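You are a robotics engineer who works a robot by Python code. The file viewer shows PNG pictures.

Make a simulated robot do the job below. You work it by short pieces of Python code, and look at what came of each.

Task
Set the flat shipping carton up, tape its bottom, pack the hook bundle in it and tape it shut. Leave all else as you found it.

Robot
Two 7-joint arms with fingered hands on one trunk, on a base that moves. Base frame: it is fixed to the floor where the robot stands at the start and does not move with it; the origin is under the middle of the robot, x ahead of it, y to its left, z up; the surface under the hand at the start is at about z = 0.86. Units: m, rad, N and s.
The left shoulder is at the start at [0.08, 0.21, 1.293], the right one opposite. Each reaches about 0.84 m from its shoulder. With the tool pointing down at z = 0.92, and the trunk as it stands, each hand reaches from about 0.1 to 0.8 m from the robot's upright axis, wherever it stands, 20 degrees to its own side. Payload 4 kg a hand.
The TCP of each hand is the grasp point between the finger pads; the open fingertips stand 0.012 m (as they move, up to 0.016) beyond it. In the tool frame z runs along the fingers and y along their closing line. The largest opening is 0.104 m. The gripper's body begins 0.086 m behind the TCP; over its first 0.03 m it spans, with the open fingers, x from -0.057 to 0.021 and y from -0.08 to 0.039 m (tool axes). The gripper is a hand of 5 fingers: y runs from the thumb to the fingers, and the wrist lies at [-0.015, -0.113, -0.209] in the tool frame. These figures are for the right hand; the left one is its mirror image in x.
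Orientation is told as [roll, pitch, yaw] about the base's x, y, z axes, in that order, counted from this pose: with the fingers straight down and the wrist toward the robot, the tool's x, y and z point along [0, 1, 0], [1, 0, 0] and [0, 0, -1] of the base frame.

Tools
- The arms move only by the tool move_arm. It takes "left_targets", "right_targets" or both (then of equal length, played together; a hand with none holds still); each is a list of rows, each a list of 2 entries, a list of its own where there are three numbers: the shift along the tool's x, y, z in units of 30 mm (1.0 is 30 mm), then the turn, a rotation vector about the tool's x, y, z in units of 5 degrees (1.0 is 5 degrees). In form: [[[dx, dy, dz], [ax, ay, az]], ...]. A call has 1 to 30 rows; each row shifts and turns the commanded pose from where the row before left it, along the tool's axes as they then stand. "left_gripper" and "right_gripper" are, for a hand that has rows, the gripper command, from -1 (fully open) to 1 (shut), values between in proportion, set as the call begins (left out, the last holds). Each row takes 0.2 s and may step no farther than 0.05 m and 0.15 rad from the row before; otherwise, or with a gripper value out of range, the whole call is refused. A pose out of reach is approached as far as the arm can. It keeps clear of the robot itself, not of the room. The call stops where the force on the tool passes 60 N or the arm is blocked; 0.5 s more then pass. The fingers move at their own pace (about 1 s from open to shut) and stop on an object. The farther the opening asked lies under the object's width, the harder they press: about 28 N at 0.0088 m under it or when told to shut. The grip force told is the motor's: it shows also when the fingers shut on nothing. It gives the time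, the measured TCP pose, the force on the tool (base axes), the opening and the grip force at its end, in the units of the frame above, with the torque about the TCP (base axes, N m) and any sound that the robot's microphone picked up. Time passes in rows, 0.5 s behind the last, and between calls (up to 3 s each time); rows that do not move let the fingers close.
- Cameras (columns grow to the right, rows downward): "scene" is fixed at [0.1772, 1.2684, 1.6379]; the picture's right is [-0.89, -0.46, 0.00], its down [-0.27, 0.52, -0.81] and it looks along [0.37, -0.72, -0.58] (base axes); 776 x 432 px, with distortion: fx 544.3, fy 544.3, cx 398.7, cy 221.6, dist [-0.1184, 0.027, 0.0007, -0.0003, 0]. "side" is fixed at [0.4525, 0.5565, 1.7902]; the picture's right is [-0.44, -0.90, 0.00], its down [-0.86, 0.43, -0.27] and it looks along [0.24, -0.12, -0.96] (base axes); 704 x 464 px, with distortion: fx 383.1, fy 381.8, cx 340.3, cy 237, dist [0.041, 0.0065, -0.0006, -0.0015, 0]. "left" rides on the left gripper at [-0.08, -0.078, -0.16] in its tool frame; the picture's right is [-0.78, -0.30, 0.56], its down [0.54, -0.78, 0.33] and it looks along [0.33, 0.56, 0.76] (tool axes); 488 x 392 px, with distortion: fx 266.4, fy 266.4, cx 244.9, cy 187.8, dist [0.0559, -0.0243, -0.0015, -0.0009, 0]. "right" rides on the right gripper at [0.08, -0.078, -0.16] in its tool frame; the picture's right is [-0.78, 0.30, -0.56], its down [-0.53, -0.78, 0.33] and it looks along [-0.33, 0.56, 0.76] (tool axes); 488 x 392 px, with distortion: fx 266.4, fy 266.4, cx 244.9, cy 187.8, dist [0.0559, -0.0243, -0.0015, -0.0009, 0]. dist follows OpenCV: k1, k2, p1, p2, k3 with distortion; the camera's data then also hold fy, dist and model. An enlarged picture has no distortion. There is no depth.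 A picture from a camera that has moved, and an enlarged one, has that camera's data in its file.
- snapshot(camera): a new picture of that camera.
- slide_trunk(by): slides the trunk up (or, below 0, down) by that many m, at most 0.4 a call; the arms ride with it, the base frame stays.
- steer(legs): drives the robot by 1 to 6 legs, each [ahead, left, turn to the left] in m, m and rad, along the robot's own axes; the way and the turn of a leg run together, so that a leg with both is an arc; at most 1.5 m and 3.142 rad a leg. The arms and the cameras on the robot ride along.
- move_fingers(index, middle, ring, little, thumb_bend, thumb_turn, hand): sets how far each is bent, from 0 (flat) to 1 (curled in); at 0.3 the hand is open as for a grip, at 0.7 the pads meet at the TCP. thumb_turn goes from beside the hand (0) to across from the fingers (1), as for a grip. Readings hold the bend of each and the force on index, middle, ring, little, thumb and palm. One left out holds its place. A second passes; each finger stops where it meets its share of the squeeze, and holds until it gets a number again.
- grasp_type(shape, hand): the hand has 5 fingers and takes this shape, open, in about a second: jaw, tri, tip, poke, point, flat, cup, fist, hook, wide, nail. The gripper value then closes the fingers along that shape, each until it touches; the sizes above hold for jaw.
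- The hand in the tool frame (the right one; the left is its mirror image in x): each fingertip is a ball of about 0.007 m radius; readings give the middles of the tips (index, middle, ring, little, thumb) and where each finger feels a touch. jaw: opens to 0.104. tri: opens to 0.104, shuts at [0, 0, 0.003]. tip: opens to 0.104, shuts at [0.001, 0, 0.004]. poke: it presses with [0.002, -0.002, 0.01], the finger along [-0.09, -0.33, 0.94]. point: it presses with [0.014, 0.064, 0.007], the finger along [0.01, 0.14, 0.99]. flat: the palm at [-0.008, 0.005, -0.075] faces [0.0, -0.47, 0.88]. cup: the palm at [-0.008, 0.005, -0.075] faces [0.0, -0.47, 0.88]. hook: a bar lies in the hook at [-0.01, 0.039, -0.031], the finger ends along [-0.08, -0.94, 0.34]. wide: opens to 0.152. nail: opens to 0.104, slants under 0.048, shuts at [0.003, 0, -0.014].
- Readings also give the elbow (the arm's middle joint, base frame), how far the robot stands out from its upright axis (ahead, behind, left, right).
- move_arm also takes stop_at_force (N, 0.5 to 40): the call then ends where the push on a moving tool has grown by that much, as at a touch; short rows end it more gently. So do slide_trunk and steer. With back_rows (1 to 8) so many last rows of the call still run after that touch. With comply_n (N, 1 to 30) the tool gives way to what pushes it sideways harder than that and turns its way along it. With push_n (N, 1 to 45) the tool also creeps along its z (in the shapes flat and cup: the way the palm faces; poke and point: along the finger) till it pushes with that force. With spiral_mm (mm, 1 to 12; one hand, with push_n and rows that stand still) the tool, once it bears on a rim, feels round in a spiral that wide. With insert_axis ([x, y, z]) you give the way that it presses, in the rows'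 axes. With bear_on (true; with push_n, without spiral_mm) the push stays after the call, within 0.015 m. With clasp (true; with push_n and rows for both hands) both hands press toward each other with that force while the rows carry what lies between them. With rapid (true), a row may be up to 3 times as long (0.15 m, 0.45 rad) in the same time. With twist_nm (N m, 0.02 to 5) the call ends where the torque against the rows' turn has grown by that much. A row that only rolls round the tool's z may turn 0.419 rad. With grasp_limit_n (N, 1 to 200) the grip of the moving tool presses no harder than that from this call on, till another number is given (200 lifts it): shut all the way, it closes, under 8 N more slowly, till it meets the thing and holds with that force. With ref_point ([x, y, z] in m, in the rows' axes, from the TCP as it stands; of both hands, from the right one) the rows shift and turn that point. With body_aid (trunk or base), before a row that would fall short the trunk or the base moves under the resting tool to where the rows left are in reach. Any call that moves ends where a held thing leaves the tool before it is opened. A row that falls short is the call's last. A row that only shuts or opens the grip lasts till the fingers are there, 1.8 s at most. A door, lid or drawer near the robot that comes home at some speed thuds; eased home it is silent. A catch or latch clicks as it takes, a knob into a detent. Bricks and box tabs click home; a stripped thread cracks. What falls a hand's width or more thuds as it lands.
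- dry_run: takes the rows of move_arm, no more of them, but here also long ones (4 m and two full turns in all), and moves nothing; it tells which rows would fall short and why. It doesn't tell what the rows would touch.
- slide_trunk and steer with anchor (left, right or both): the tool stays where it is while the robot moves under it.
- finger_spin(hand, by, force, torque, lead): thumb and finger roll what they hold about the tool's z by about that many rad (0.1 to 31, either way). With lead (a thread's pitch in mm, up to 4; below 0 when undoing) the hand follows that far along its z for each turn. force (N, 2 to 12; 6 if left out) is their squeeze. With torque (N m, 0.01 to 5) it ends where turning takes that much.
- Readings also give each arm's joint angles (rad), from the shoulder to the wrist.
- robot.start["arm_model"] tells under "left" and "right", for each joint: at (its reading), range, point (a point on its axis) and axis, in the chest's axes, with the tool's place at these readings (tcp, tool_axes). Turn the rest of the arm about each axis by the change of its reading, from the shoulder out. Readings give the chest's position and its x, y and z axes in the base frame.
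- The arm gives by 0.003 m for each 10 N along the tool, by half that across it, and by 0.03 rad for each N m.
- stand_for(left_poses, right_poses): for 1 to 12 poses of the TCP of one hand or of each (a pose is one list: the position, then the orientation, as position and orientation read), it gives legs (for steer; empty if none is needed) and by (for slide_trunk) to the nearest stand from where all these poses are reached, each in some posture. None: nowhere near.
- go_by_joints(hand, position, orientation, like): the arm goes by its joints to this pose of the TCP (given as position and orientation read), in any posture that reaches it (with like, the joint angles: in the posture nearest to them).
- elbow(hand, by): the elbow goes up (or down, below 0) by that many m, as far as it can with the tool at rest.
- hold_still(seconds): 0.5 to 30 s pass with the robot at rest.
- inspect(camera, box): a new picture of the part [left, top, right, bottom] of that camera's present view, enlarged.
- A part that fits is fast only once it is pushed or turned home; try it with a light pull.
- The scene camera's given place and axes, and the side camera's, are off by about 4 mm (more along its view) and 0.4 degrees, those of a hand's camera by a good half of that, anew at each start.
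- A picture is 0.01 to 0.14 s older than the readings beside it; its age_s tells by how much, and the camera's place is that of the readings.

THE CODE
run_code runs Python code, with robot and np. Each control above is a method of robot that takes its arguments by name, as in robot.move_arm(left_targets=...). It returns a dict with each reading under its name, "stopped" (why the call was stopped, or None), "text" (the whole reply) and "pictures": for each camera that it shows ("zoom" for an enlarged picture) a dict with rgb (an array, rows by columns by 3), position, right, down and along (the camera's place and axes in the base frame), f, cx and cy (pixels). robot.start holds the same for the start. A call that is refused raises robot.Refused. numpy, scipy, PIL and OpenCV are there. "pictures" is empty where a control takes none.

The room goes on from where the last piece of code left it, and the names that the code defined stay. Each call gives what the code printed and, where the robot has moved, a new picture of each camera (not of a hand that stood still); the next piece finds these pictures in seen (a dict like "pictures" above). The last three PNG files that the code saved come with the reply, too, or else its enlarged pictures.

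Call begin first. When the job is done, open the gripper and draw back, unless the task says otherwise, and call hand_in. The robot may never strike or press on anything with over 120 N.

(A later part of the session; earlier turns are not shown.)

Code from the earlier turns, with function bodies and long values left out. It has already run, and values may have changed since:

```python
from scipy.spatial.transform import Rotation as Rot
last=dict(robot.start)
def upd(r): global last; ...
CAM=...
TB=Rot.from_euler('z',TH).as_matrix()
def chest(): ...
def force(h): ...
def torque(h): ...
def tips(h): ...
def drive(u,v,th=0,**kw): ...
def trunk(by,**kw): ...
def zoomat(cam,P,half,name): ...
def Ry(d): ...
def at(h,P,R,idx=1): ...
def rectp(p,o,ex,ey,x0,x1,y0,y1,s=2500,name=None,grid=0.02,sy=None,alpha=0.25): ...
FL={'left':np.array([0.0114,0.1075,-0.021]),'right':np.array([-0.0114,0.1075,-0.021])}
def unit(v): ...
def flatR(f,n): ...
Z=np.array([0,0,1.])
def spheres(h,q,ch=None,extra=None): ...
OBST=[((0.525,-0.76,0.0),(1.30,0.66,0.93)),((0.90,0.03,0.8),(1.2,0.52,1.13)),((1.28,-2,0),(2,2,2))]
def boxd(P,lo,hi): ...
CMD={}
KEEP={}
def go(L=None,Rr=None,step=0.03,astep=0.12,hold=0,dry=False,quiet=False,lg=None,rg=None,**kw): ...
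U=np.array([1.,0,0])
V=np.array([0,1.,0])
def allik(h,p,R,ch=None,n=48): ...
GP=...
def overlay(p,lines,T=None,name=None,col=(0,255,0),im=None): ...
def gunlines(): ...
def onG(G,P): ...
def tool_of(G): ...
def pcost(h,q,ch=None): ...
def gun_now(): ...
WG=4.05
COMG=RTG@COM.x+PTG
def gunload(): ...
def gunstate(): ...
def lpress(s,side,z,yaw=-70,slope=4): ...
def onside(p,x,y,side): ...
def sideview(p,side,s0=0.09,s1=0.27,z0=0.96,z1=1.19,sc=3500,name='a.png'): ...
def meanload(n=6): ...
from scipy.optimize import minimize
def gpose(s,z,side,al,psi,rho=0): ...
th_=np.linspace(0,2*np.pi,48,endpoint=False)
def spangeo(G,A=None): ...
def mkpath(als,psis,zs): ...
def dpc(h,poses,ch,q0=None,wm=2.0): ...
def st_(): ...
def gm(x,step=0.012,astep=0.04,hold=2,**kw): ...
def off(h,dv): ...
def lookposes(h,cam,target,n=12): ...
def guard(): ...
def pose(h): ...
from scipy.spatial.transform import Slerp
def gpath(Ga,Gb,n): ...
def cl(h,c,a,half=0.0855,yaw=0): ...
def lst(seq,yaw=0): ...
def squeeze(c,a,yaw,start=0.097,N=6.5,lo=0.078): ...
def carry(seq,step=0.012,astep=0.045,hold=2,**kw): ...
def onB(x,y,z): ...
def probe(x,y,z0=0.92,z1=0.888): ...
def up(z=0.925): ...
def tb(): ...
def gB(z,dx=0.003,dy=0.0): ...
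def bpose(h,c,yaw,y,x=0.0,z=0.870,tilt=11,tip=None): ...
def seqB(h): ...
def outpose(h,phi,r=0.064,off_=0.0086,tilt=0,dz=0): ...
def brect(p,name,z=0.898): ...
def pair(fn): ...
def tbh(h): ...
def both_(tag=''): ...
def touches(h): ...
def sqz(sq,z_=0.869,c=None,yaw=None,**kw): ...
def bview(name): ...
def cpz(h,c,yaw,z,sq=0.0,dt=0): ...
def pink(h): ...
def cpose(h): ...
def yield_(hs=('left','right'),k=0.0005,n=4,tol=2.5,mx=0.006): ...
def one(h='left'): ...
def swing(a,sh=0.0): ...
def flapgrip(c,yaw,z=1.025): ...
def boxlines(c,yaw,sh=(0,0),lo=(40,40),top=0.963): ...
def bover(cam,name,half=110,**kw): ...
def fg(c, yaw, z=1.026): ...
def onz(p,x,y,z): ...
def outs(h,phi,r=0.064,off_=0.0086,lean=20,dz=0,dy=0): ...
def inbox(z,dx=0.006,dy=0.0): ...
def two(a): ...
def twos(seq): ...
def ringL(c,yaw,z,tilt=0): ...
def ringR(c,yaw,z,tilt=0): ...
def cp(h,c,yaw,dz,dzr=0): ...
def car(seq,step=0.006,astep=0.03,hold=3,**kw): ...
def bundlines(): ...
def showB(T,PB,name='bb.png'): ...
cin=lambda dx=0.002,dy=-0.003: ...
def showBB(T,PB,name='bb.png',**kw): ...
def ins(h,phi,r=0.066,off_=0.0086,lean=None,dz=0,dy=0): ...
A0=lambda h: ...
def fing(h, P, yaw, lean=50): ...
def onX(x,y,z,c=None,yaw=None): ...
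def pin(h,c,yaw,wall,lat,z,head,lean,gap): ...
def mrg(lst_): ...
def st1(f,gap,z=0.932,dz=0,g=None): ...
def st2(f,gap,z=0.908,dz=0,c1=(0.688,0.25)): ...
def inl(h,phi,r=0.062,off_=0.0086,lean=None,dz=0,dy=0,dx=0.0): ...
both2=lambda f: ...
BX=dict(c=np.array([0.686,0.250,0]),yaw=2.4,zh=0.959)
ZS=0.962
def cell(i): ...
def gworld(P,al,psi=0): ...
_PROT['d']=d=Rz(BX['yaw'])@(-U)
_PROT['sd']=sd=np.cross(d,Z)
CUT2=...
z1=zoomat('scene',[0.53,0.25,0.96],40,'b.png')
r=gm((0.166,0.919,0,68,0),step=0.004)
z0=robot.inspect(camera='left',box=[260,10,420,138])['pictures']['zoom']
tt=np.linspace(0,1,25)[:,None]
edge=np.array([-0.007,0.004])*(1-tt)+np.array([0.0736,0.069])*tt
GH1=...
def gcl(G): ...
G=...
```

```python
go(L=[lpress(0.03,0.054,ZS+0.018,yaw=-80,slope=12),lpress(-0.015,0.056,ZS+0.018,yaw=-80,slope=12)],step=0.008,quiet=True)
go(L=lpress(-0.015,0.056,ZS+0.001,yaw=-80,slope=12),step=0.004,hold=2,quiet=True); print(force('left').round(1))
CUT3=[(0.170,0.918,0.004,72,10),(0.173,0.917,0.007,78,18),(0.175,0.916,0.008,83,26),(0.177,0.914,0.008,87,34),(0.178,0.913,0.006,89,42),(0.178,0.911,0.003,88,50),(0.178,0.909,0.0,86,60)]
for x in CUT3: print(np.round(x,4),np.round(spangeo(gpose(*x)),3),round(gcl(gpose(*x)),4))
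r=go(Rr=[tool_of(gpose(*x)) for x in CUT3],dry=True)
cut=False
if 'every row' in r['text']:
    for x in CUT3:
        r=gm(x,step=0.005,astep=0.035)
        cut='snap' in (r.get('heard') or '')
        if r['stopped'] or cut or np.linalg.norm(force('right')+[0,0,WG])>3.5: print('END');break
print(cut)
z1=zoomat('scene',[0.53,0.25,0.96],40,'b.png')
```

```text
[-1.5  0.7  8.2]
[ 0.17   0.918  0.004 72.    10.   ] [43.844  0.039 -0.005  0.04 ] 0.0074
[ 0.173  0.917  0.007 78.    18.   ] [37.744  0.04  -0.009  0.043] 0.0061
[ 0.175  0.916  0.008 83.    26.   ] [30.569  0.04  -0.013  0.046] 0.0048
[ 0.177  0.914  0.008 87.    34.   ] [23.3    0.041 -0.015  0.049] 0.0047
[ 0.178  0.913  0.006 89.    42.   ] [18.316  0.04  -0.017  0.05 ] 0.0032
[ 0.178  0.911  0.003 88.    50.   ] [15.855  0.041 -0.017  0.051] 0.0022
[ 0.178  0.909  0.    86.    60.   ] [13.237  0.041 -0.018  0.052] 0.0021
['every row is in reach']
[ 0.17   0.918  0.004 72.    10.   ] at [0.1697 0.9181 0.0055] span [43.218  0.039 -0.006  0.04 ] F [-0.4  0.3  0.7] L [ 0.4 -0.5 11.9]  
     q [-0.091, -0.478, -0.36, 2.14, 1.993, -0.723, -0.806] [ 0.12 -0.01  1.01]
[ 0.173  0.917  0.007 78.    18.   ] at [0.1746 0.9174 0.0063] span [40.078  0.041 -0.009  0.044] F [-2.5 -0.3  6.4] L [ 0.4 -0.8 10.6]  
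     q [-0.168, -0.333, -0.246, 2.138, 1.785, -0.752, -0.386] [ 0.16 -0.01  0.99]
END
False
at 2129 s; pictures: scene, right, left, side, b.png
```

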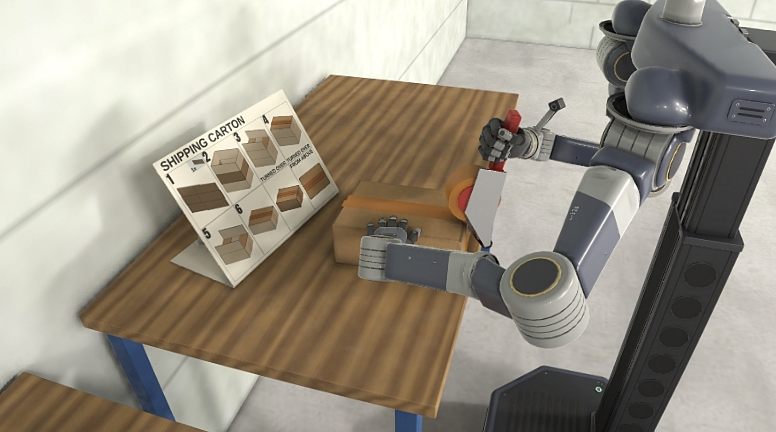

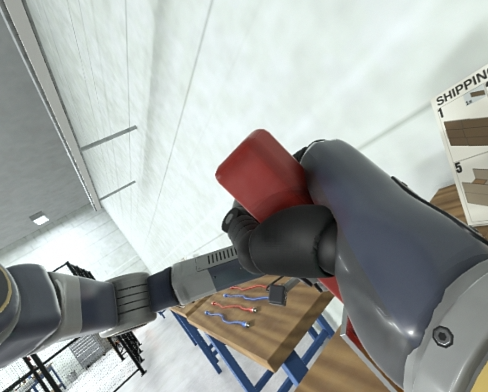

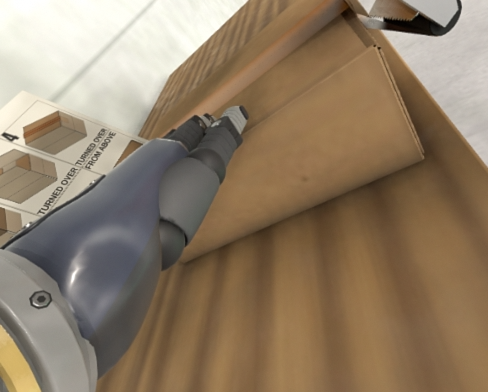

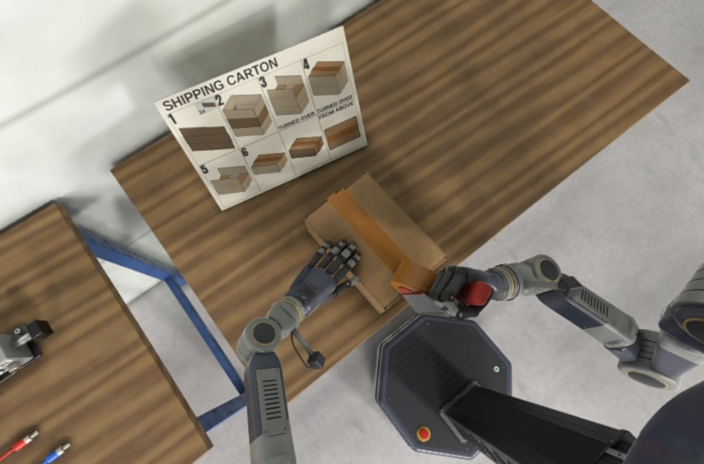

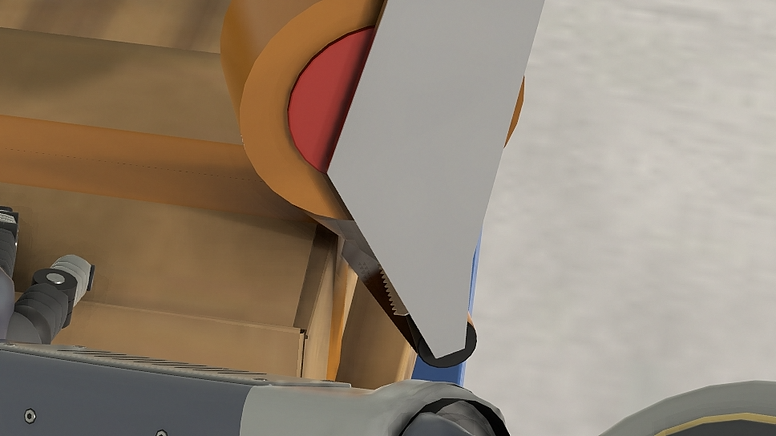

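```python
def wrench(n=6):
    Fs=[];Ts=[]
    for i in range(n):
        r=upd(robot.hold_still(seconds=0.5)); Fs.append(force('right'));Ts.append(torque('right'))
    p,R=pose('right');G=gun_now();F=np.mean(Fs,0)+[0,0,WG];T=np.mean(Ts,0)-np.cross(onG(G,COMG)-p,[0,0,-WG])
    P0=p+np.cross(F,T)/(F@F); fd=unit(F); P=P0+fd*(0.961-P0[2])/fd[2]; e=P-BX['c']
    print('F',F.round(2),'at top level s,side',round(e@d,4),round(e@sd,4),'gun coords',(G[1].T@(P-G[0])).round(4),'pitch',round(T@fd,3))
wrench()
G=gun_now()
p1=zoomat('scene',onG(G,[0.09,0.03,0]),55,'a.png'); overlay(p1,gunlines(),G,'a.png')
p3=zoomat('side',onG(G,[0.09,0.03,0]),60,'c.png'); overlay(p3,gunlines(),G,'c.png')
p2=robot.inspect(camera='left',box=[320,0,470,120])['pictures']['zoom']; overlay(p2,gunlines(),G,'b.png');
```

```text
F [-2.51 -0.56  6.1 ] at top level s,side 0.1323 0.0028 gun coords [ 0.0347  0.0476 -0.0163] pitch 0.004
at 2132 s; pictures: scene, left, side, a.png, c.png, b.png
```

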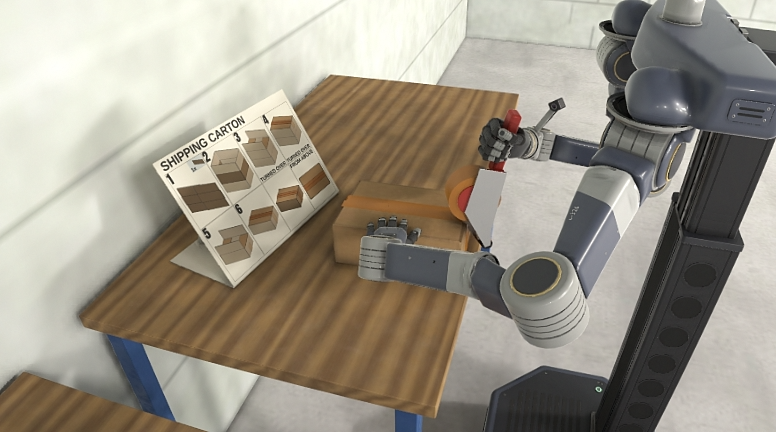

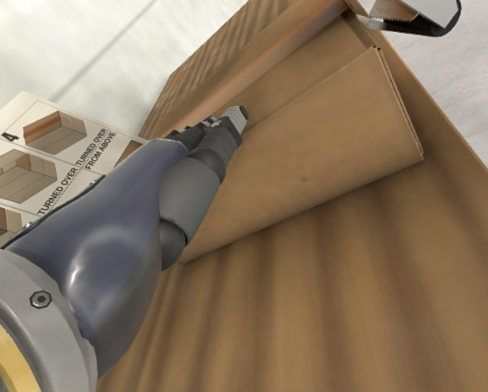

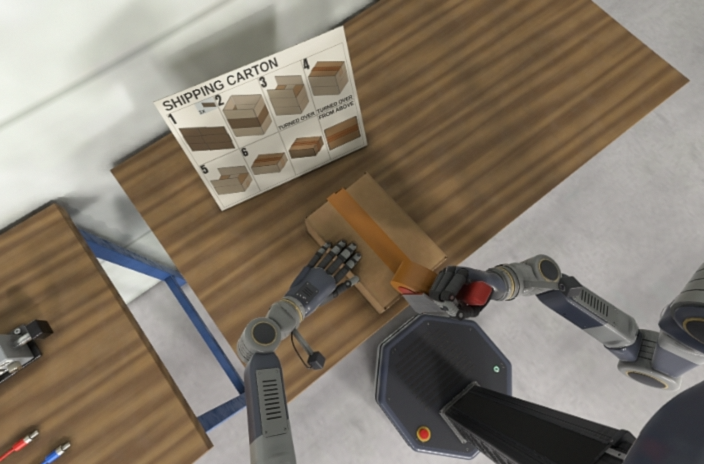

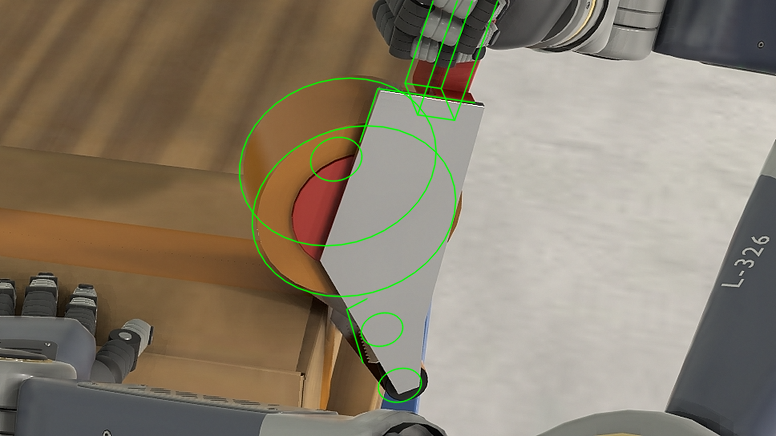

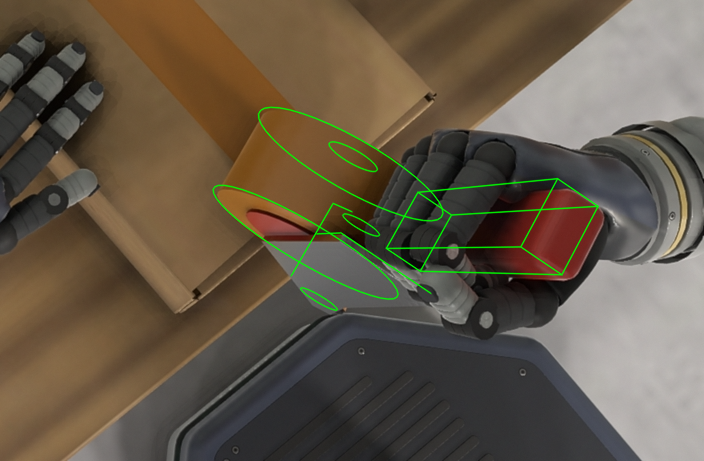

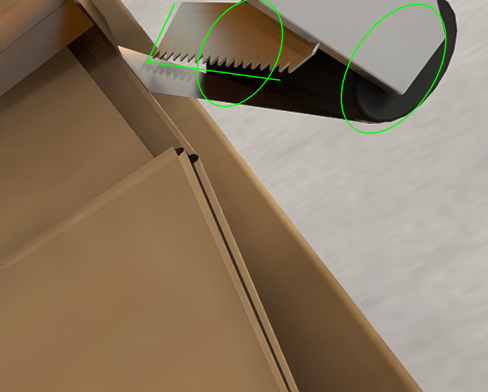

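```python
web=np.array([[0.027,0.024],[0.0305,0.031],[0.034,0.039],[0.0375,0.045],[0.041,0.051],[0.046,0.059],[0.05,0.066]])
GH1=np.vstack([GH1]+[np.c_[web,np.full(len(web),k)] for k in(-0.025,0.025)])
for x in [(0.172,0.919,0.004,70,10),(0.166,0.919,0.0,63,0)]: r=gm(x,step=0.005,astep=0.035)
cut=False
for s in (0.161,0.158,0.1565,0.155,0.1535,0.152,0.1505,0.149):
    x=(s,0.919,0,63,0); r=go(Rr=tool_of(gpose(*x)),step=0.002,hold=3,quiet=True)
    f,tx=gunload(); print(s,gunstate()[0],f.round(1),round(gcl(gun_now()),4),r.get('heard'))
    cut='snap' in (r.get('heard') or '')
    if cut or r['stopped'] or np.linalg.norm(f)>4.5: break
print(cut)
if not cut: wrench(4)
z1=zoomat('scene',[0.53,0.25,0.95],30,'b.png')
p2=robot.inspect(camera='left',box=[320,0,470,120])['pictures']['zoom']; sideview(p2,0.0265,0.10,0.20,0.89,0.99,6000,name='a.png');
```

```text
[ 0.172  0.919  0.004 70.    10.   ] at [0.1712 0.9198 0.0039] span [48.646  0.039 -0.005  0.04 ] F [-0.2 -0.2  0.2] L [ 0.5 -1.  10.7]  
     q [-0.108, -0.51, -0.34, 2.145, 2.032, -0.759, -0.873] [ 0.12 -0.01  1.01]
[ 0.166  0.919  0.    63.     0.   ] at [0.1658 0.9185 0.0006] span [48.594  0.037 -0.     0.037] F [-0.2  0.1 -0.1] L [ 0.1 -1.1 10.4]  
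     q [0.035, -0.663, -0.501, 2.101, 2.182, -0.826, -1.319] [0.08 0.01 1.04]
0.161 [0.1627 0.92   0.0003] [-0.2 -1.5  0.2] 0.0069 None
0.158 [0.1571 0.9191 0.0014] [-0.1  0.   0.5] 0.0014 None
0.1565 [0.157  0.9183 0.0015] [ 0.2  0.2 -0.2] 0.0013 None
0.155 [0.1558 0.9193 0.0027] [ 0.1 -0.1  0.7] 0.0001 None
0.1535 [0.1552 0.9187 0.0007] [ 0.3 -0.3  0.5] -0.0007 None
0.152 [0.1535 0.9195 0.0014] [1.7 0.3 0.1] -0.0024 snap
True
at 2144 s; pictures: scene, right, side, b.png, a.png
```

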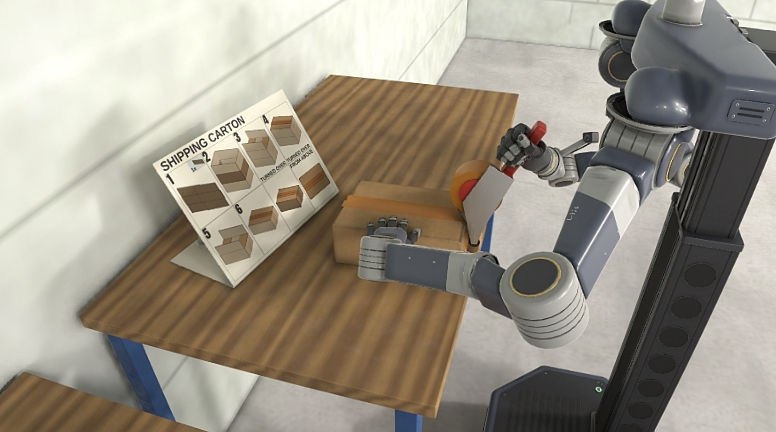

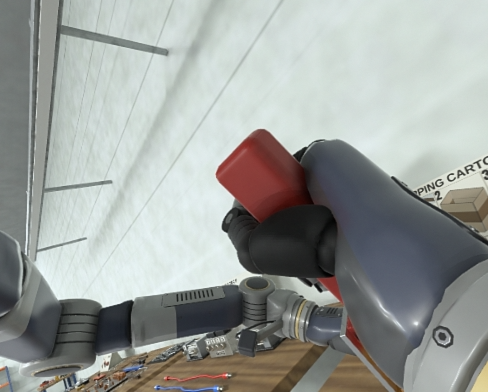

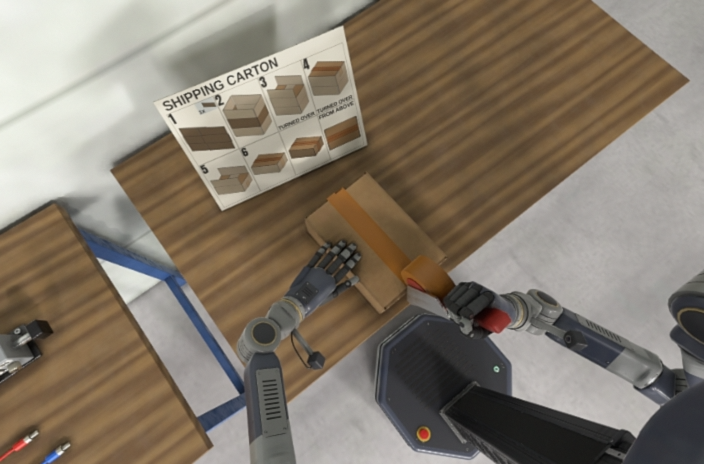

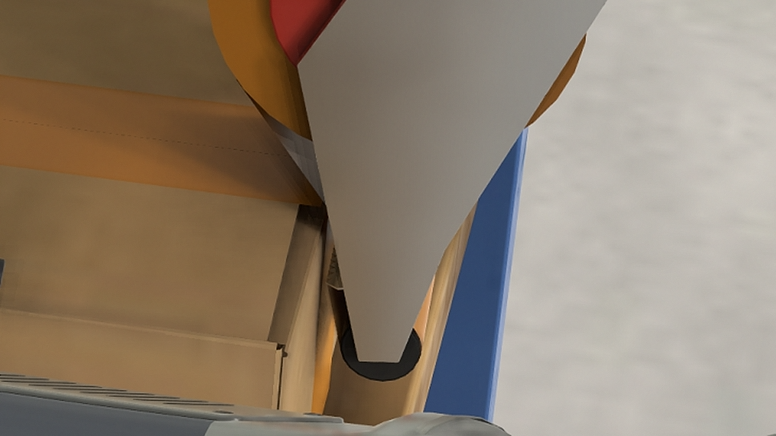

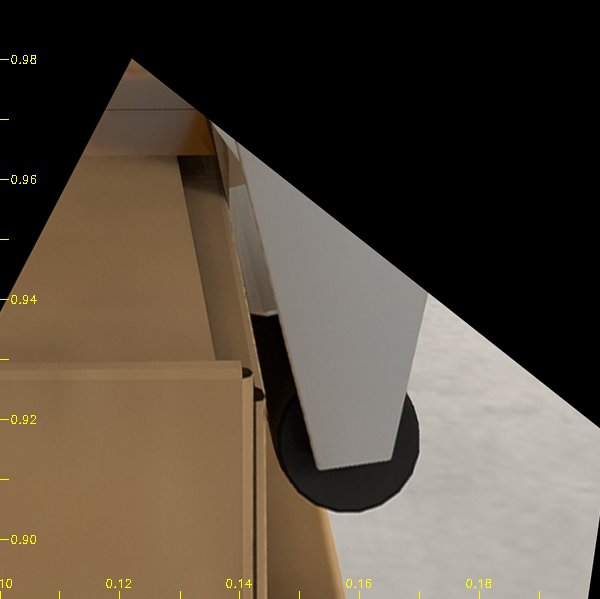

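```python
for x in [(0.170,0.921,0,61,0),(0.195,0.94,0,58,0),(0.20,1.0,-0.03,60,0)]:
    r=gm(x,step=0.008,astep=0.04)
    if r['stopped']: break
go(L=lpress(-0.015,0.056,ZS+0.03,yaw=-80,slope=12),step=0.005,hold=2,quiet=True); KEEP['left']=False; CMD.pop('left',None)
r=gm((0.16,1.04,-0.17,65,0),step=0.015,astep=0.05)
go(L=lpress(0.15,0.16,ZS+0.05,yaw=-70,slope=12),step=0.015,quiet=True)
z1=zoomat('scene',BX['c']+Z*0.93,55,'a.png'); z2=zoomat('side',BX['c']+Z*0.93,70,'b.png')
z3=zoomat('scene',onG(gun_now(),[0.03,0.02,0]),30,'c.png')
```

```text
[ 0.17   0.921  0.    61.     0.   ] at [0.1705 0.9202 0.001 ] span [58.226  0.039 -0.     0.039] F [-0.   0.4  0.1] L [ 0.8 -0.4 10.7]  
     q [0.038, -0.703, -0.496, 2.1, 2.187, -0.887, -1.37] [0.07 0.01 1.05]
[ 0.195  0.94   0.    58.     0.   ] at [0.1969 0.9407 0.0019] span [101.881   0.055  -0.001   0.055] F [ 0.   0.5 -0.5] L [ 0.3 -0.8 10.4]  
     q [-0.007, -0.834, -0.501, 2.161, 2.194, -0.951, -1.485] [0.04 0.   1.08]
[ 0.2   1.   -0.03 60.    0.  ] at [ 0.1985  1.0013 -0.0302] span [154.02    0.077   0.009   0.083] F [0.3 0.  0.4] L [ 0.6 -1.  10.7]  
     q [-0.099, -0.864, -0.435, 2.41, 2.103, -0.801, -1.272] [ 0.04 -0.02  1.09]
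  !! off right 0.0804 0.048
[ 0.16  1.04 -0.17 65.    0.  ] at [ 0.1772  1.0215 -0.0987] span [-186.754    0.081    0.028    0.128] F [ 0.3 -0.7  0.3] L [0.4 0.2 0. ]  
     q [-0.127, -0.756, 0.017, 2.519, 2.175, -0.86, -0.829] [ 0.05 -0.02  1.07]
at 2157 s; pictures: scene, right, left, side, a.png, b.png, c.png
```

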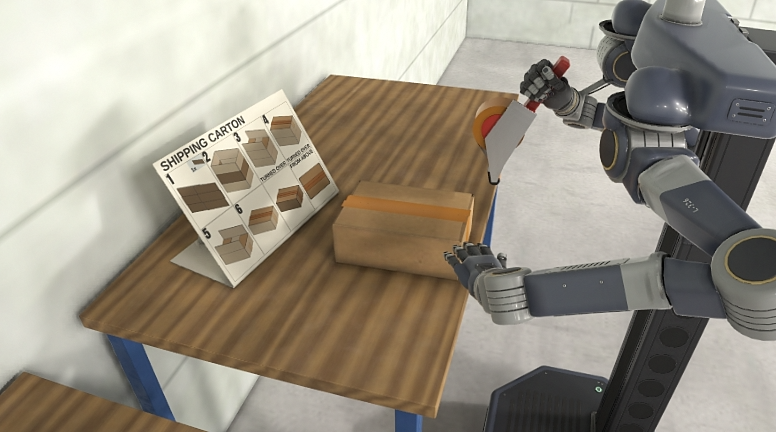

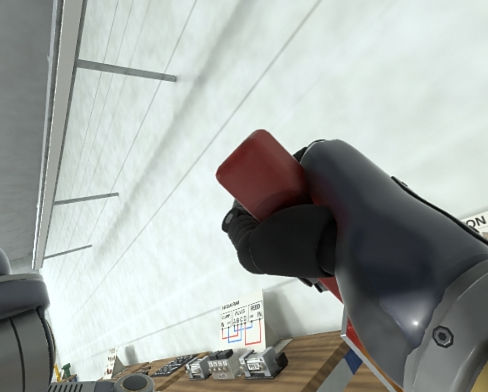

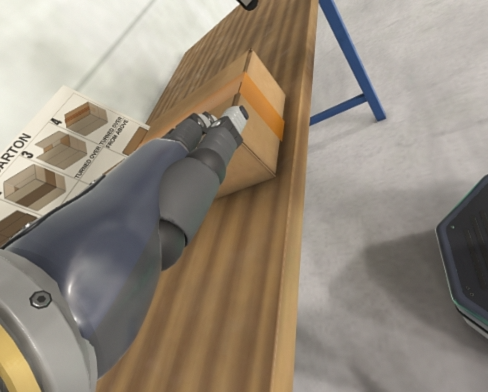

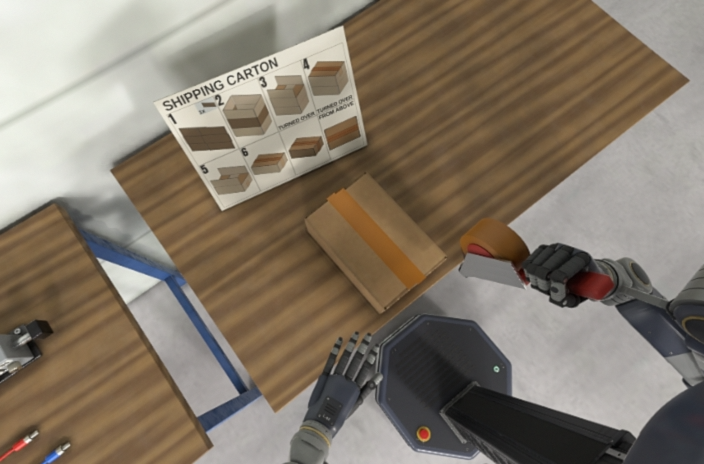

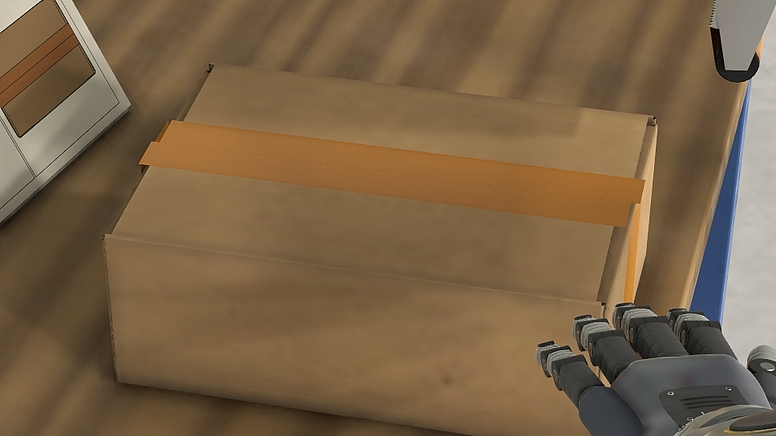

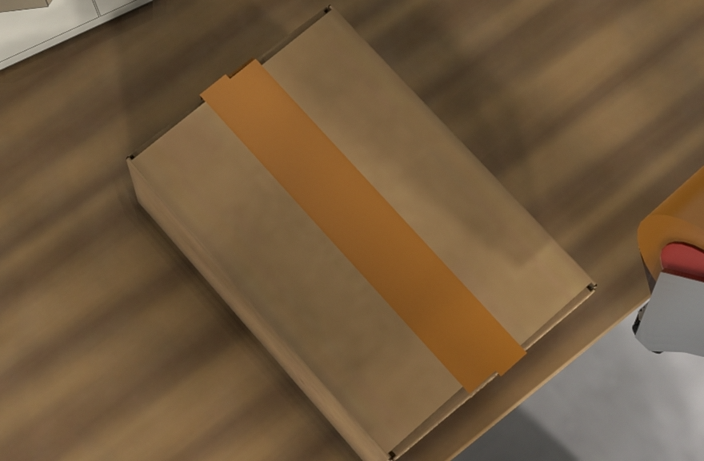

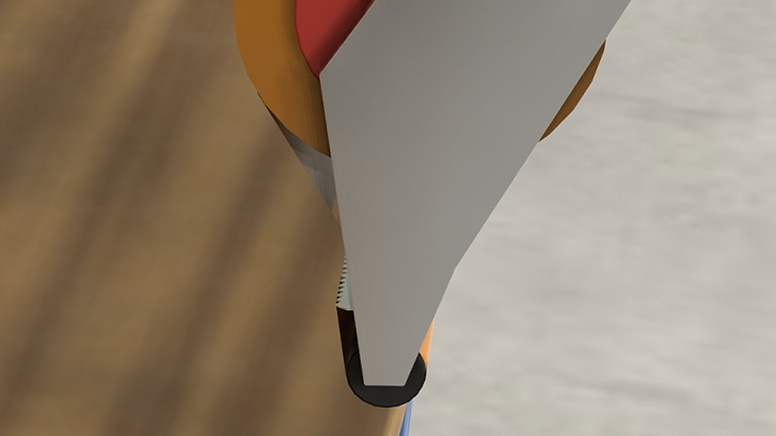

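```python
CMD.clear(); KEEP['right']=False
r=go(Rr=tool_of(gpose(0.06,1.03,-0.22,70,0)),step=0.015,astep=0.06); print(last['right_joint angles'])
print(OBST)
cn=unit(np.cross(np.array([0.082,0.41,0]),np.array([0.154,-0.03,0.26]))); cn=cn*np.sign(-cn[0])
def carddist(P):
    P=np.atleast_2d(P); o=np.array([0.916,0.08,0.859]); e1=unit(np.array([0.082,0.41,0])); e2=np.cross(cn,e1); e2*=np.sign(e2[2])
    a=(P-o)@e1; b=(P-o)@e2; c=(P-o)@cn
    return np.sqrt((a-np.clip(a,0,0.42))**2+(b-np.clip(b,0,0.305))**2+np.maximum(c,0)**2*(1)+0*c)*np.where((c<0)&(a>0)&(a<0.42)&(b<0.305),-1,1)
q0=np.array(last['left_joint angles']);Rl=pose('left')[1];res=[]
tgt=BX['c']-d*0.138+Z*0.915
for cam in ([0.88,0.47,1.05],[0.90,0.50,1.12],[0.88,0.42,1.15],[0.90,0.35,1.22],[0.87,0.55,1.05]):
  for dt in ([0,0,0],[-0.12,0,0.0],[0.10,0,0.05],[0,0.0,0.12]):
    for T in lookposes('left',np.array(cam),tgt+dt,18):
        F=allik('left',*T,n=24)
        if not F: continue
        c=[pcost('left',q)+0.3*((q-q0)**2).sum() for q in F]; i=int(np.argmin(c))
        P,rr=spheres('left',F[i]); cl_=min((carddist(P)-rr).min(),(P[:,2]-rr-0.859).min(),(boxd(P,(0.545,0.15,0.85),(0.83,0.35,0.965))-rr).min())
        pc=T[1].T@(tgt-np.array(cam)); xr=pc@np.array([-0.78,-0.30,0.56]); yd=pc@np.array([0.54,-0.78,0.33]); al_=pc@np.array([0.33,0.56,0.76])
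        px,py=244.9+266*xr/al_,187.8+266*yd/al_
        if cl_>0.04 and (px>275 or py<90) and 30<px<460 and 30<py<360: res.append((round(float(c[i]),2),cam,T,F[i],np.degrees(Rot.from_matrix(Rl.T@T[1]).magnitude()),cl_,px,py))
res.sort(key=lambda r:r[0])
for r in res[:8]: print(r[0],r[1],r[2][0].round(2),r[3].round(2),round(r[4]),round(r[5],3),round(r[6]),round(r[7]))
```

```text
R p [0.5899 0.09   1.278 ] o [ 99.8 -35.9 -10.9] F [ 0.3 -0.6 -4.4] T [0.28 0.21 0.  ] w 0.0242 g 72.1 ff [26.7, 8.4, 11.2, 12.6, 21.2, 64.1]
stops so far 8, the hardest at 60 N
[-0.115, 0.152, 0.63, 2.115, 1.805, -1.218, 0.129]
[((0.525, -0.76, 0.0), (1.3, 0.66, 0.93)), ((0.9, 0.03, 0.8), (1.2, 0.52, 1.13)), ((1.28, -2, 0), (2, 2, 2))]
6.76 [0.9, 0.35, 1.22] [0.79 0.27 1.08] [ 0.14  1.81 -2.15  0.67 -0.66  1.55 -1.07] 173 0.041 324 148
8.07 [0.9, 0.35, 1.22] [0.8  0.27 1.07] [ 0.03  1.75 -2.05  0.51 -0.85  1.69 -0.71] 171 0.054 332 178
8.81 [0.9, 0.35, 1.22] [0.85 0.24 1.07] [-0.1   1.73 -2.23  0.33 -0.66  1.57 -0.42] 154 0.045 286 150
12.48 [0.9, 0.35, 1.22] [0.81 0.27 1.07] [-0.21  1.64 -2.12  0.09 -0.91  1.9  -0.52] 155 0.066 330 208
at 2160 s; pictures: scene, right, side
```

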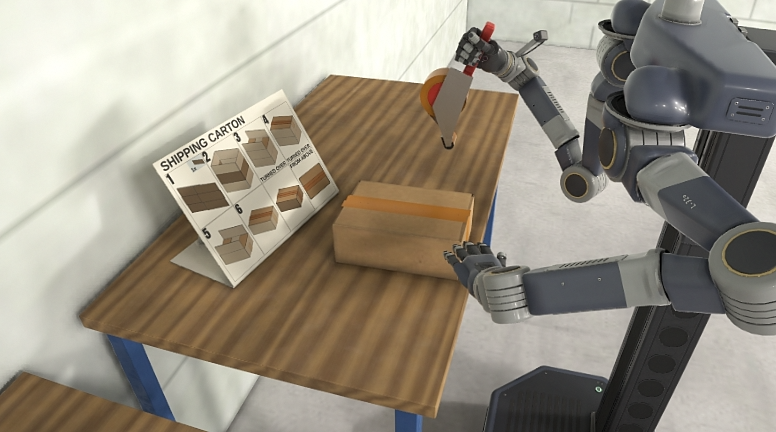

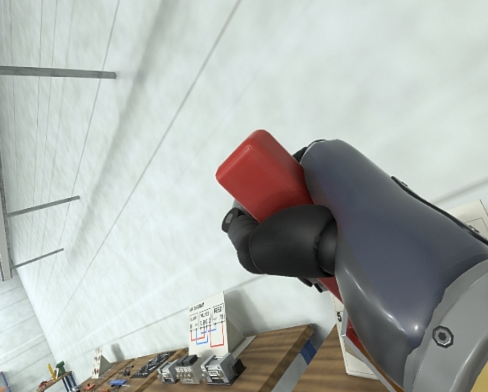

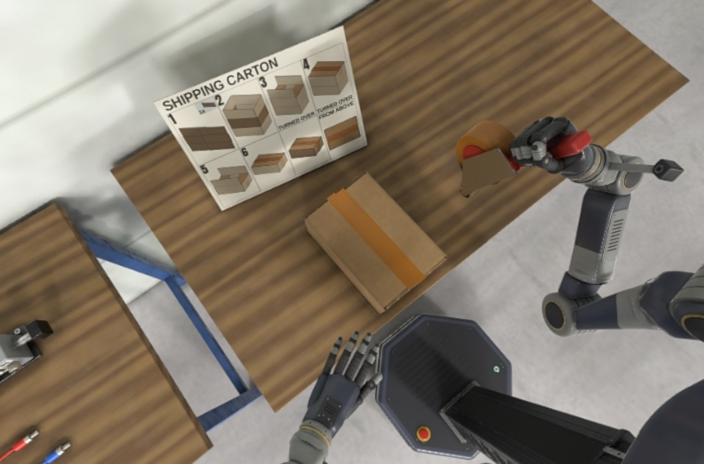

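```python
res=[]
for u_ in (0.76,0.79,0.82):
  for v_ in (0.42,0.48):
    for z_ in (0.93,0.98):
      for yw in (0,-15,15):
        for tl in (0,20,40):
            T=bpose('left',(u_,v_),yw,0,z=z_,tilt=tl); F=[q for q in allik('left',*T,n=24) if q[5]<0]
            if not F: continue
            c=[pcost('left',q) for q in F]; i=int(np.argmin(c)); cam=T[0]+T[1]@CAM['left'][0]
            P,rr=spheres('left',F[i]); cl_=min((carddist(P)-rr).min(),(P[:,2]-rr-0.859).min(),(boxd(P,(0.545,0.15,0.85),(0.83,0.35,0.965))-rr).min())
            w_=unit(tgt-cam); pc=T[1].T@w_; xr=pc@np.array([-0.78,-0.30,0.56]); yd=pc@np.array([0.54,-0.78,0.33]); al_=pc@np.array([0.33,0.56,0.76])
            px,py=244.9+266*xr/al_,187.8+266*yd/al_
            if cl_>0.04 and c[i]<3: res.append((round(float(np.degrees(np.arcsin(w_@d))),1),round(float(c[i]),2),(u_,v_,z_,yw,tl),T,F[i],round(float(cl_),3),round(px),round(py),cam.round(2)))
res.sort(key=lambda r:-r[0])
for r in res[:12]: print(r[0],r[1],r[2],r[4].round(2),r[5:])
```

```text
17.2 0.44 (0.82, 0.48, 0.93, -15, 0) [ 0.43  1.41 -1.33  0.48  1.71 -1.63  1.35] (0.059, 358, 230, array([0.92, 0.49, 1.16]))
16.6 0.47 (0.82, 0.42, 0.98, -15, 0) [ 0.39  1.55 -1.54  0.6   1.97 -1.59  1.52] (0.057, 312, 183, array([0.92, 0.43, 1.21]))
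16.1 0.7 (0.79, 0.42, 0.93, -15, 20) [ 0.46  1.41 -1.62  0.41  2.29 -1.66  1.24] (0.055, 323, 158, array([0.91, 0.5 , 1.13]))
16.0 0.37 (0.82, 0.42, 0.93, 0, 20) [ 0.46  1.23 -0.88  0.51  1.6  -1.63  1.53] (0.056, 281, 194, array([0.91, 0.53, 1.13]))
15.7 0.35 (0.82, 0.48, 0.93, 0, 0) [ 0.49  1.33 -1.14  0.64  1.52 -1.58  1.66] (0.059, 320, 256, array([0.91, 0.52, 1.16]))
15.6 0.53 (0.82, 0.48, 0.98, -15, 0) [ 0.45  1.56 -1.59  0.51  2.01 -1.64  1.38] (0.109, 345, 205, array([0.92, 0.49, 1.21]))
15.3 0.42 (0.82, 0.42, 0.98, 0, 0) [ 0.45  1.47 -1.34  0.73  1.75 -1.53  1.84] (0.058, 288, 204, array([0.91, 0.46, 1.21]))
14.7 0.43 (0.82, 0.42, 0.98, 0, 20) [ 0.52  1.37 -1.16  0.58  1.9  -1.6   1.6 ] (0.058, 271, 169, array([0.91, 0.53, 1.18]))
14.6 0.72 (0.79, 0.42, 0.98, -15, 20) [ 0.49  1.5  -1.63  0.48  2.35 -1.7   1.32] (0.058, 308, 134, array([0.91, 0.5 , 1.18]))
14.6 1.98 (0.79, 0.48, 0.93, -15, 20) [ 0.4   1.38 -1.08  0.13  1.73 -1.85  1.07] (0.06, 350, 174, array([0.91, 0.56, 1.13]))
14.5 1.86 (0.82, 0.42, 0.98, 0, 40) [ 0.42  1.33 -0.58  0.12  1.64 -1.82  1.29] (0.058, 250, 136, array([0.91, 0.59, 1.13]))
14.5 0.85 (0.82, 0.48, 0.93, 0, 20) [ 0.49  1.35 -1.14  0.29  1.86 -1.66  1.34] (0.06, 301, 211, array([0.91, 0.59, 1.13]))
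at 2160 s; pictures: none, as the robot has not moved
```

```python
T=bpose('left',(0.805,0.46),-10,0,z=0.985,tilt=3)
Wv=[fing('left',(0.62,0.50,1.09),-30,65),at('left',(0.72,0.48,1.06),Ry(45)@flatR(U,-V),FL['left']),T]
c_,Q_=dpc('left',Wv,chest(),np.array(last['left_joint angles'])); print(c_,Q_.round(2))
r=go(L=Wv,dry=True)
if 'every row' in r['text']:
    r=go(L=Wv,step=0.02,astep=0.09,hold=1)
    pf=zoomat('left',tgt,75,'a.png')
    rectp(pf,BX['c']-d*0.139,sd,Z,-0.11,0.11,0.845,0.985,3500,'b.png',0.02)
```

```text
18.69286285715544 [[ 1.66  0.66 -0.89  2.19  1.29 -1.85 -0.43]
 [ 1.01  0.59 -0.69  2.08  0.98 -1.65  1.67]
 [ 0.42  1.31 -0.75  0.68  1.25 -1.85  1.57]]
["left hand would fall short: row 3, 4, 5, 6, 25 (row 3: the arm would meet the robot's body; short by 0.019 m and 0.105 rad; another posture of the arm reaches the last pose; with body_aid the robot looks for a place from which the rows are in reach)"]
at 2160 s; pictures: scene, side
```

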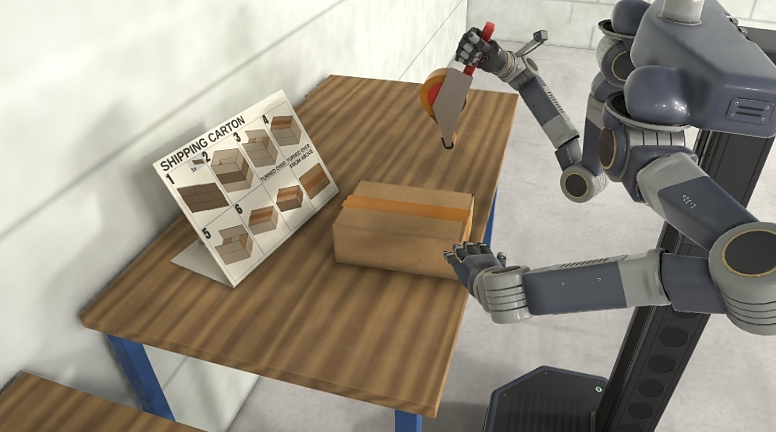

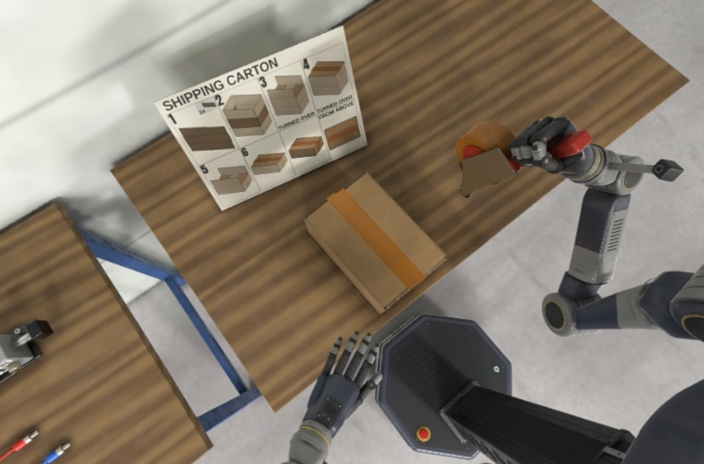

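```python
print(last['left_joint angles'])
Wv=[fing('left',(0.70,0.47,1.04),-70,50),fing('left',(0.74,0.50,1.02),-30,20),fing('left',(0.74,0.50,1.02),20,5),fing('left',(0.76,0.49,1.0),60,0),T]
c_,Q_=dpc('left',Wv,chest(),np.array(last['left_joint angles'])); print(c_,Q_.round(2))
print([round(float((carddist(spheres('left',q)[0])-spheres('left',q)[1]).min()),3) for q in Q_])
r=go(L=Wv,dry=True)
if 'every row' in r['text']:
    r=go(L=Wv,step=0.02,astep=0.09,hold=1)
    pf=zoomat('left',tgt,75,'a.png')
    rectp(pf,BX['c']-d*0.139,sd,Z,-0.11,0.11,0.845,0.985,3500,'b.png',0.02)
```

```text
[1.861, 1.557, -2.145, 1.972, 2.456, -0.822, -1.726]
7.915685149226129 [[ 1.22  1.42 -1.4   1.45  1.77 -1.49 -1.01]
 [ 0.87  1.73 -1.64  1.34  1.74 -1.63 -0.07]
 [ 0.65  1.77 -1.79  0.99  2.08 -1.78  0.67]
 [ 0.64  1.71 -1.81  0.87  2.24 -1.62  1.24]
 [ 0.53  1.63 -1.76  0.68  2.24 -1.52  1.51]]
[0.319, 0.291, 0.287, 0.248, 0.195]
['every row is in reach']
L p [0.804  0.3932 1.0734] o [ 0.7 64.9 80.7] F [-0.1 -0.4 -0.4] T [-0.02 -0.01 -0.02] w 0.0957 g 0.1 ff [0.0, 0.1, 0.0, 0.1, 0.1, 0.0]
stops so far 8, the hardest at 60 N
at 2171 s; pictures: scene, left, side, a.png, b.png
```

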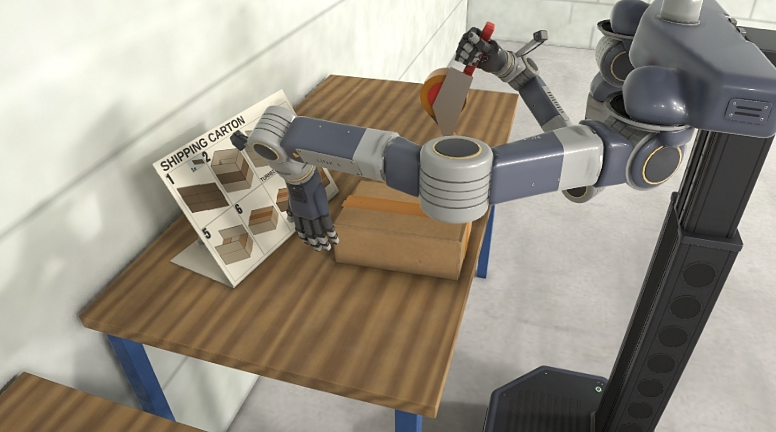

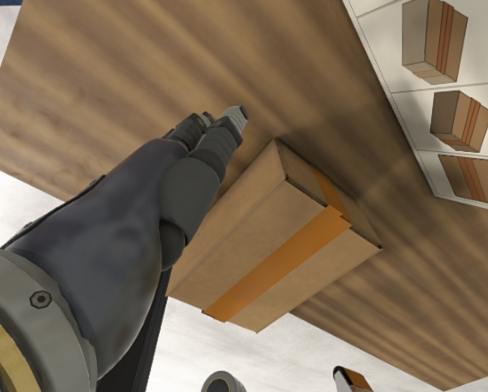

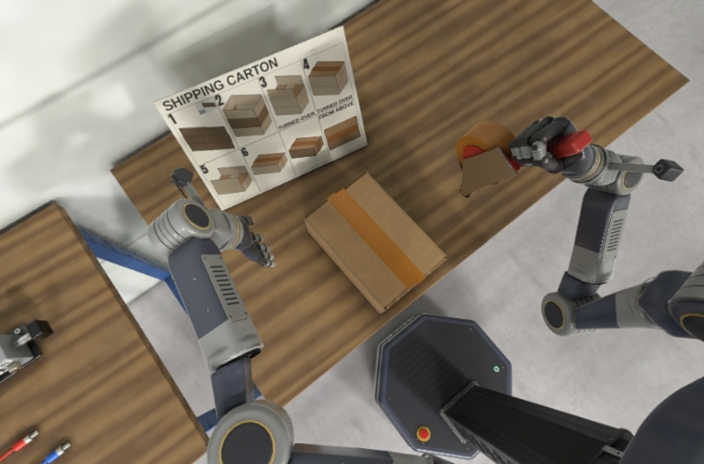

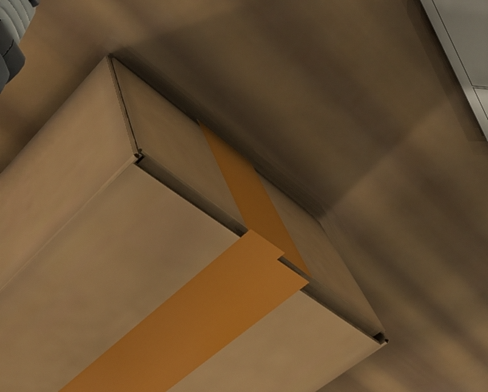

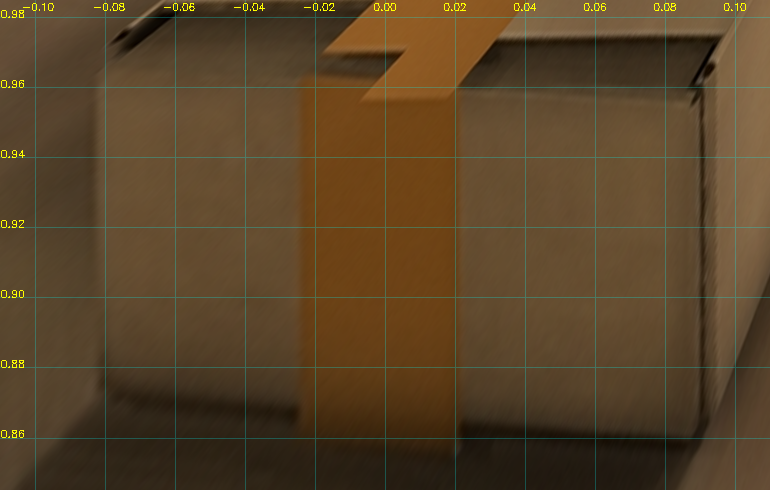

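```python
r=go(L=[Wv[3],Wv[2],fing('left',(0.70,0.52,1.08),-30,25),fing('left',(0.62,0.55,1.10),-55,45)],step=0.02,astep=0.09,quiet=True); print(r['stopped'],last['left_joint angles'])
CMD.clear()
r=upd(robot.elbow(hand='right',by=0.08)); print(last['right_joint angles'],(TB.T@last['right_elbow']).round(2))
trunk(0.07); CMD.clear()
print(gun_now()[0],tips('left').min(0))
r=drive(0.03,0.04,0); print(last['stops so far']); CMD.clear()
print(gun_now()[0],pose('right')[0],last['right_joint angles'],(TB.T@last['right_elbow']).round(2))
```

```text
None [1.585, 1.515, -1.239, 1.691, 1.824, -1.67, -0.815]
[-0.754, 0.756, 1.609, 2.117, 1.429, -1.854, 0.159] [0.41 0.16 1.05]
chest [0.1967 0.2226 1.3372] None
[0.6393 0.0287 1.0982] [0.5545 0.547  1.1675]
base [0.0499 0.0548 0.001 ] stopped in leg 1: the robot was blocked (no touch is felt but through what it carries); the commanded pose is now the measured one
9, the hardest at 60 N
[ 0.4947 -0.1364  1.0989] [ 0.4464 -0.0727  1.3487] [-0.749, 0.761, 1.602, 2.115, 1.424, -1.857, 0.161] [ 0.27 -0.    1.12]
at 2184 s; pictures: scene, right, left, side
```

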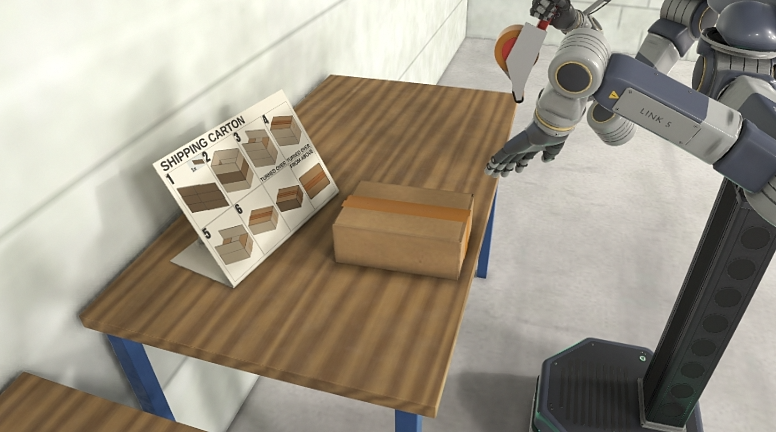

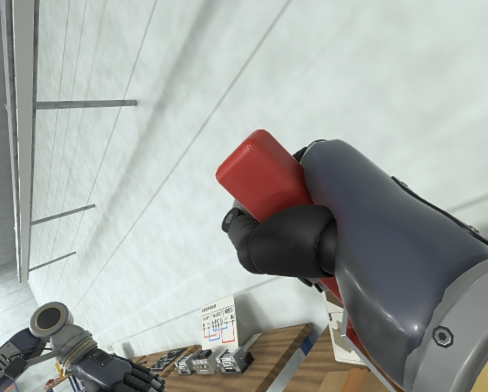

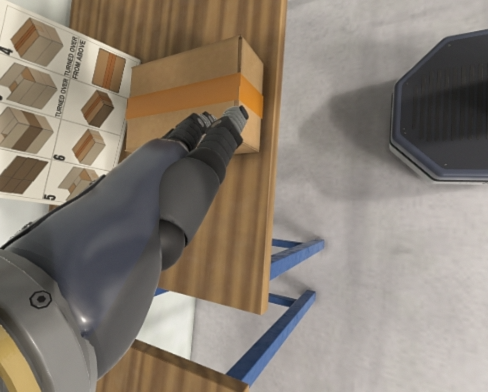

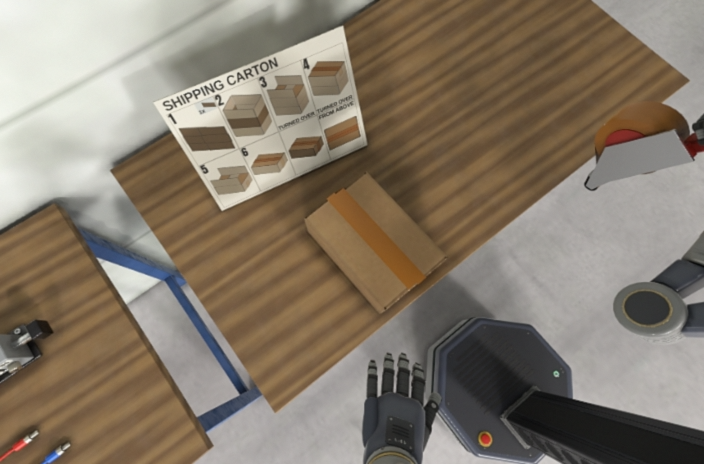

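```python
r=upd(robot.elbow(hand='right',by=-0.12)); print(last['right_joint angles'],(TB.T@last['right_elbow']).round(2),r['stopped'])
GL2=(np.array([0.70,-0.20,0.888]),np.stack([-U,V,-Z],1))
TLd=tool_of(GL2)
Gm=gworld((0.66,-0.21,1.07),35)
Gm2=(np.array([0.69,-0.21,1.06]),Slerp([0,1],Rot.from_matrix([gworld((0,0,0),10)[1],GL2[1]]))(0.4).as_matrix())
WP=[tool_of(g) for g in gpath(gun_now(),Gm,3)+gpath(Gm,Gm2,3)+gpath(Gm2,(GL2[0]+[0,0,0.12],GL2[1]),3)]
c_,Q_=dpc('right',[pose('right')]+WP+[TLd],chest(),np.array(last['right_joint angles'])); print(c_,Q_.round(2) if Q_ is not None else None)
go(Rr=WP+[TLd],dry=True)
print((TLd[0]+np.array(last['right_fingertips'])@TLd[1].T).round(3))
```

```text
[-0.52, 0.255, 1.1, 2.115, 1.721, -1.34, 0.157] [ 0.18 -0.11  1.05] None
15.352529402199647 [[ 0.78  0.14 -0.33  2.11  1.88 -1.08  0.09]
 [ 1.15  0.19 -0.73  1.91  2.21 -1.14 -0.33]
 [ 1.13  0.28 -0.76  1.65  2.45 -1.32 -0.7 ]
 [ 0.96  0.39 -0.65  1.33  2.6  -1.57 -1.01]
 [ 1.03  0.48 -0.83  1.24  2.56 -1.76 -1.23]
 [ 1.11  0.64 -1.11  1.13  2.55 -1.86 -1.53]
 [ 1.1   0.79 -1.33  1.02  2.5  -1.9  -1.85]
 [ 1.12  0.93 -1.54  1.09  2.39 -1.73 -1.92]
 [ 1.1   1.   -1.62  1.17  2.19 -1.57 -1.87]
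 [ 1.06  1.07 -1.71  1.25  1.97 -1.42 -1.76]
 [ 0.91  0.87 -1.71  0.86  1.91 -1.36 -2.05]]
['every row is in reach']
[[ 0.451 -0.176  0.866]
 [ 0.466 -0.176  0.865]
 [ 0.483 -0.177  0.865]
 [ 0.493 -0.175  0.866]
 [ 0.431 -0.149  0.846]]
at 2186 s; pictures: scene, side
```

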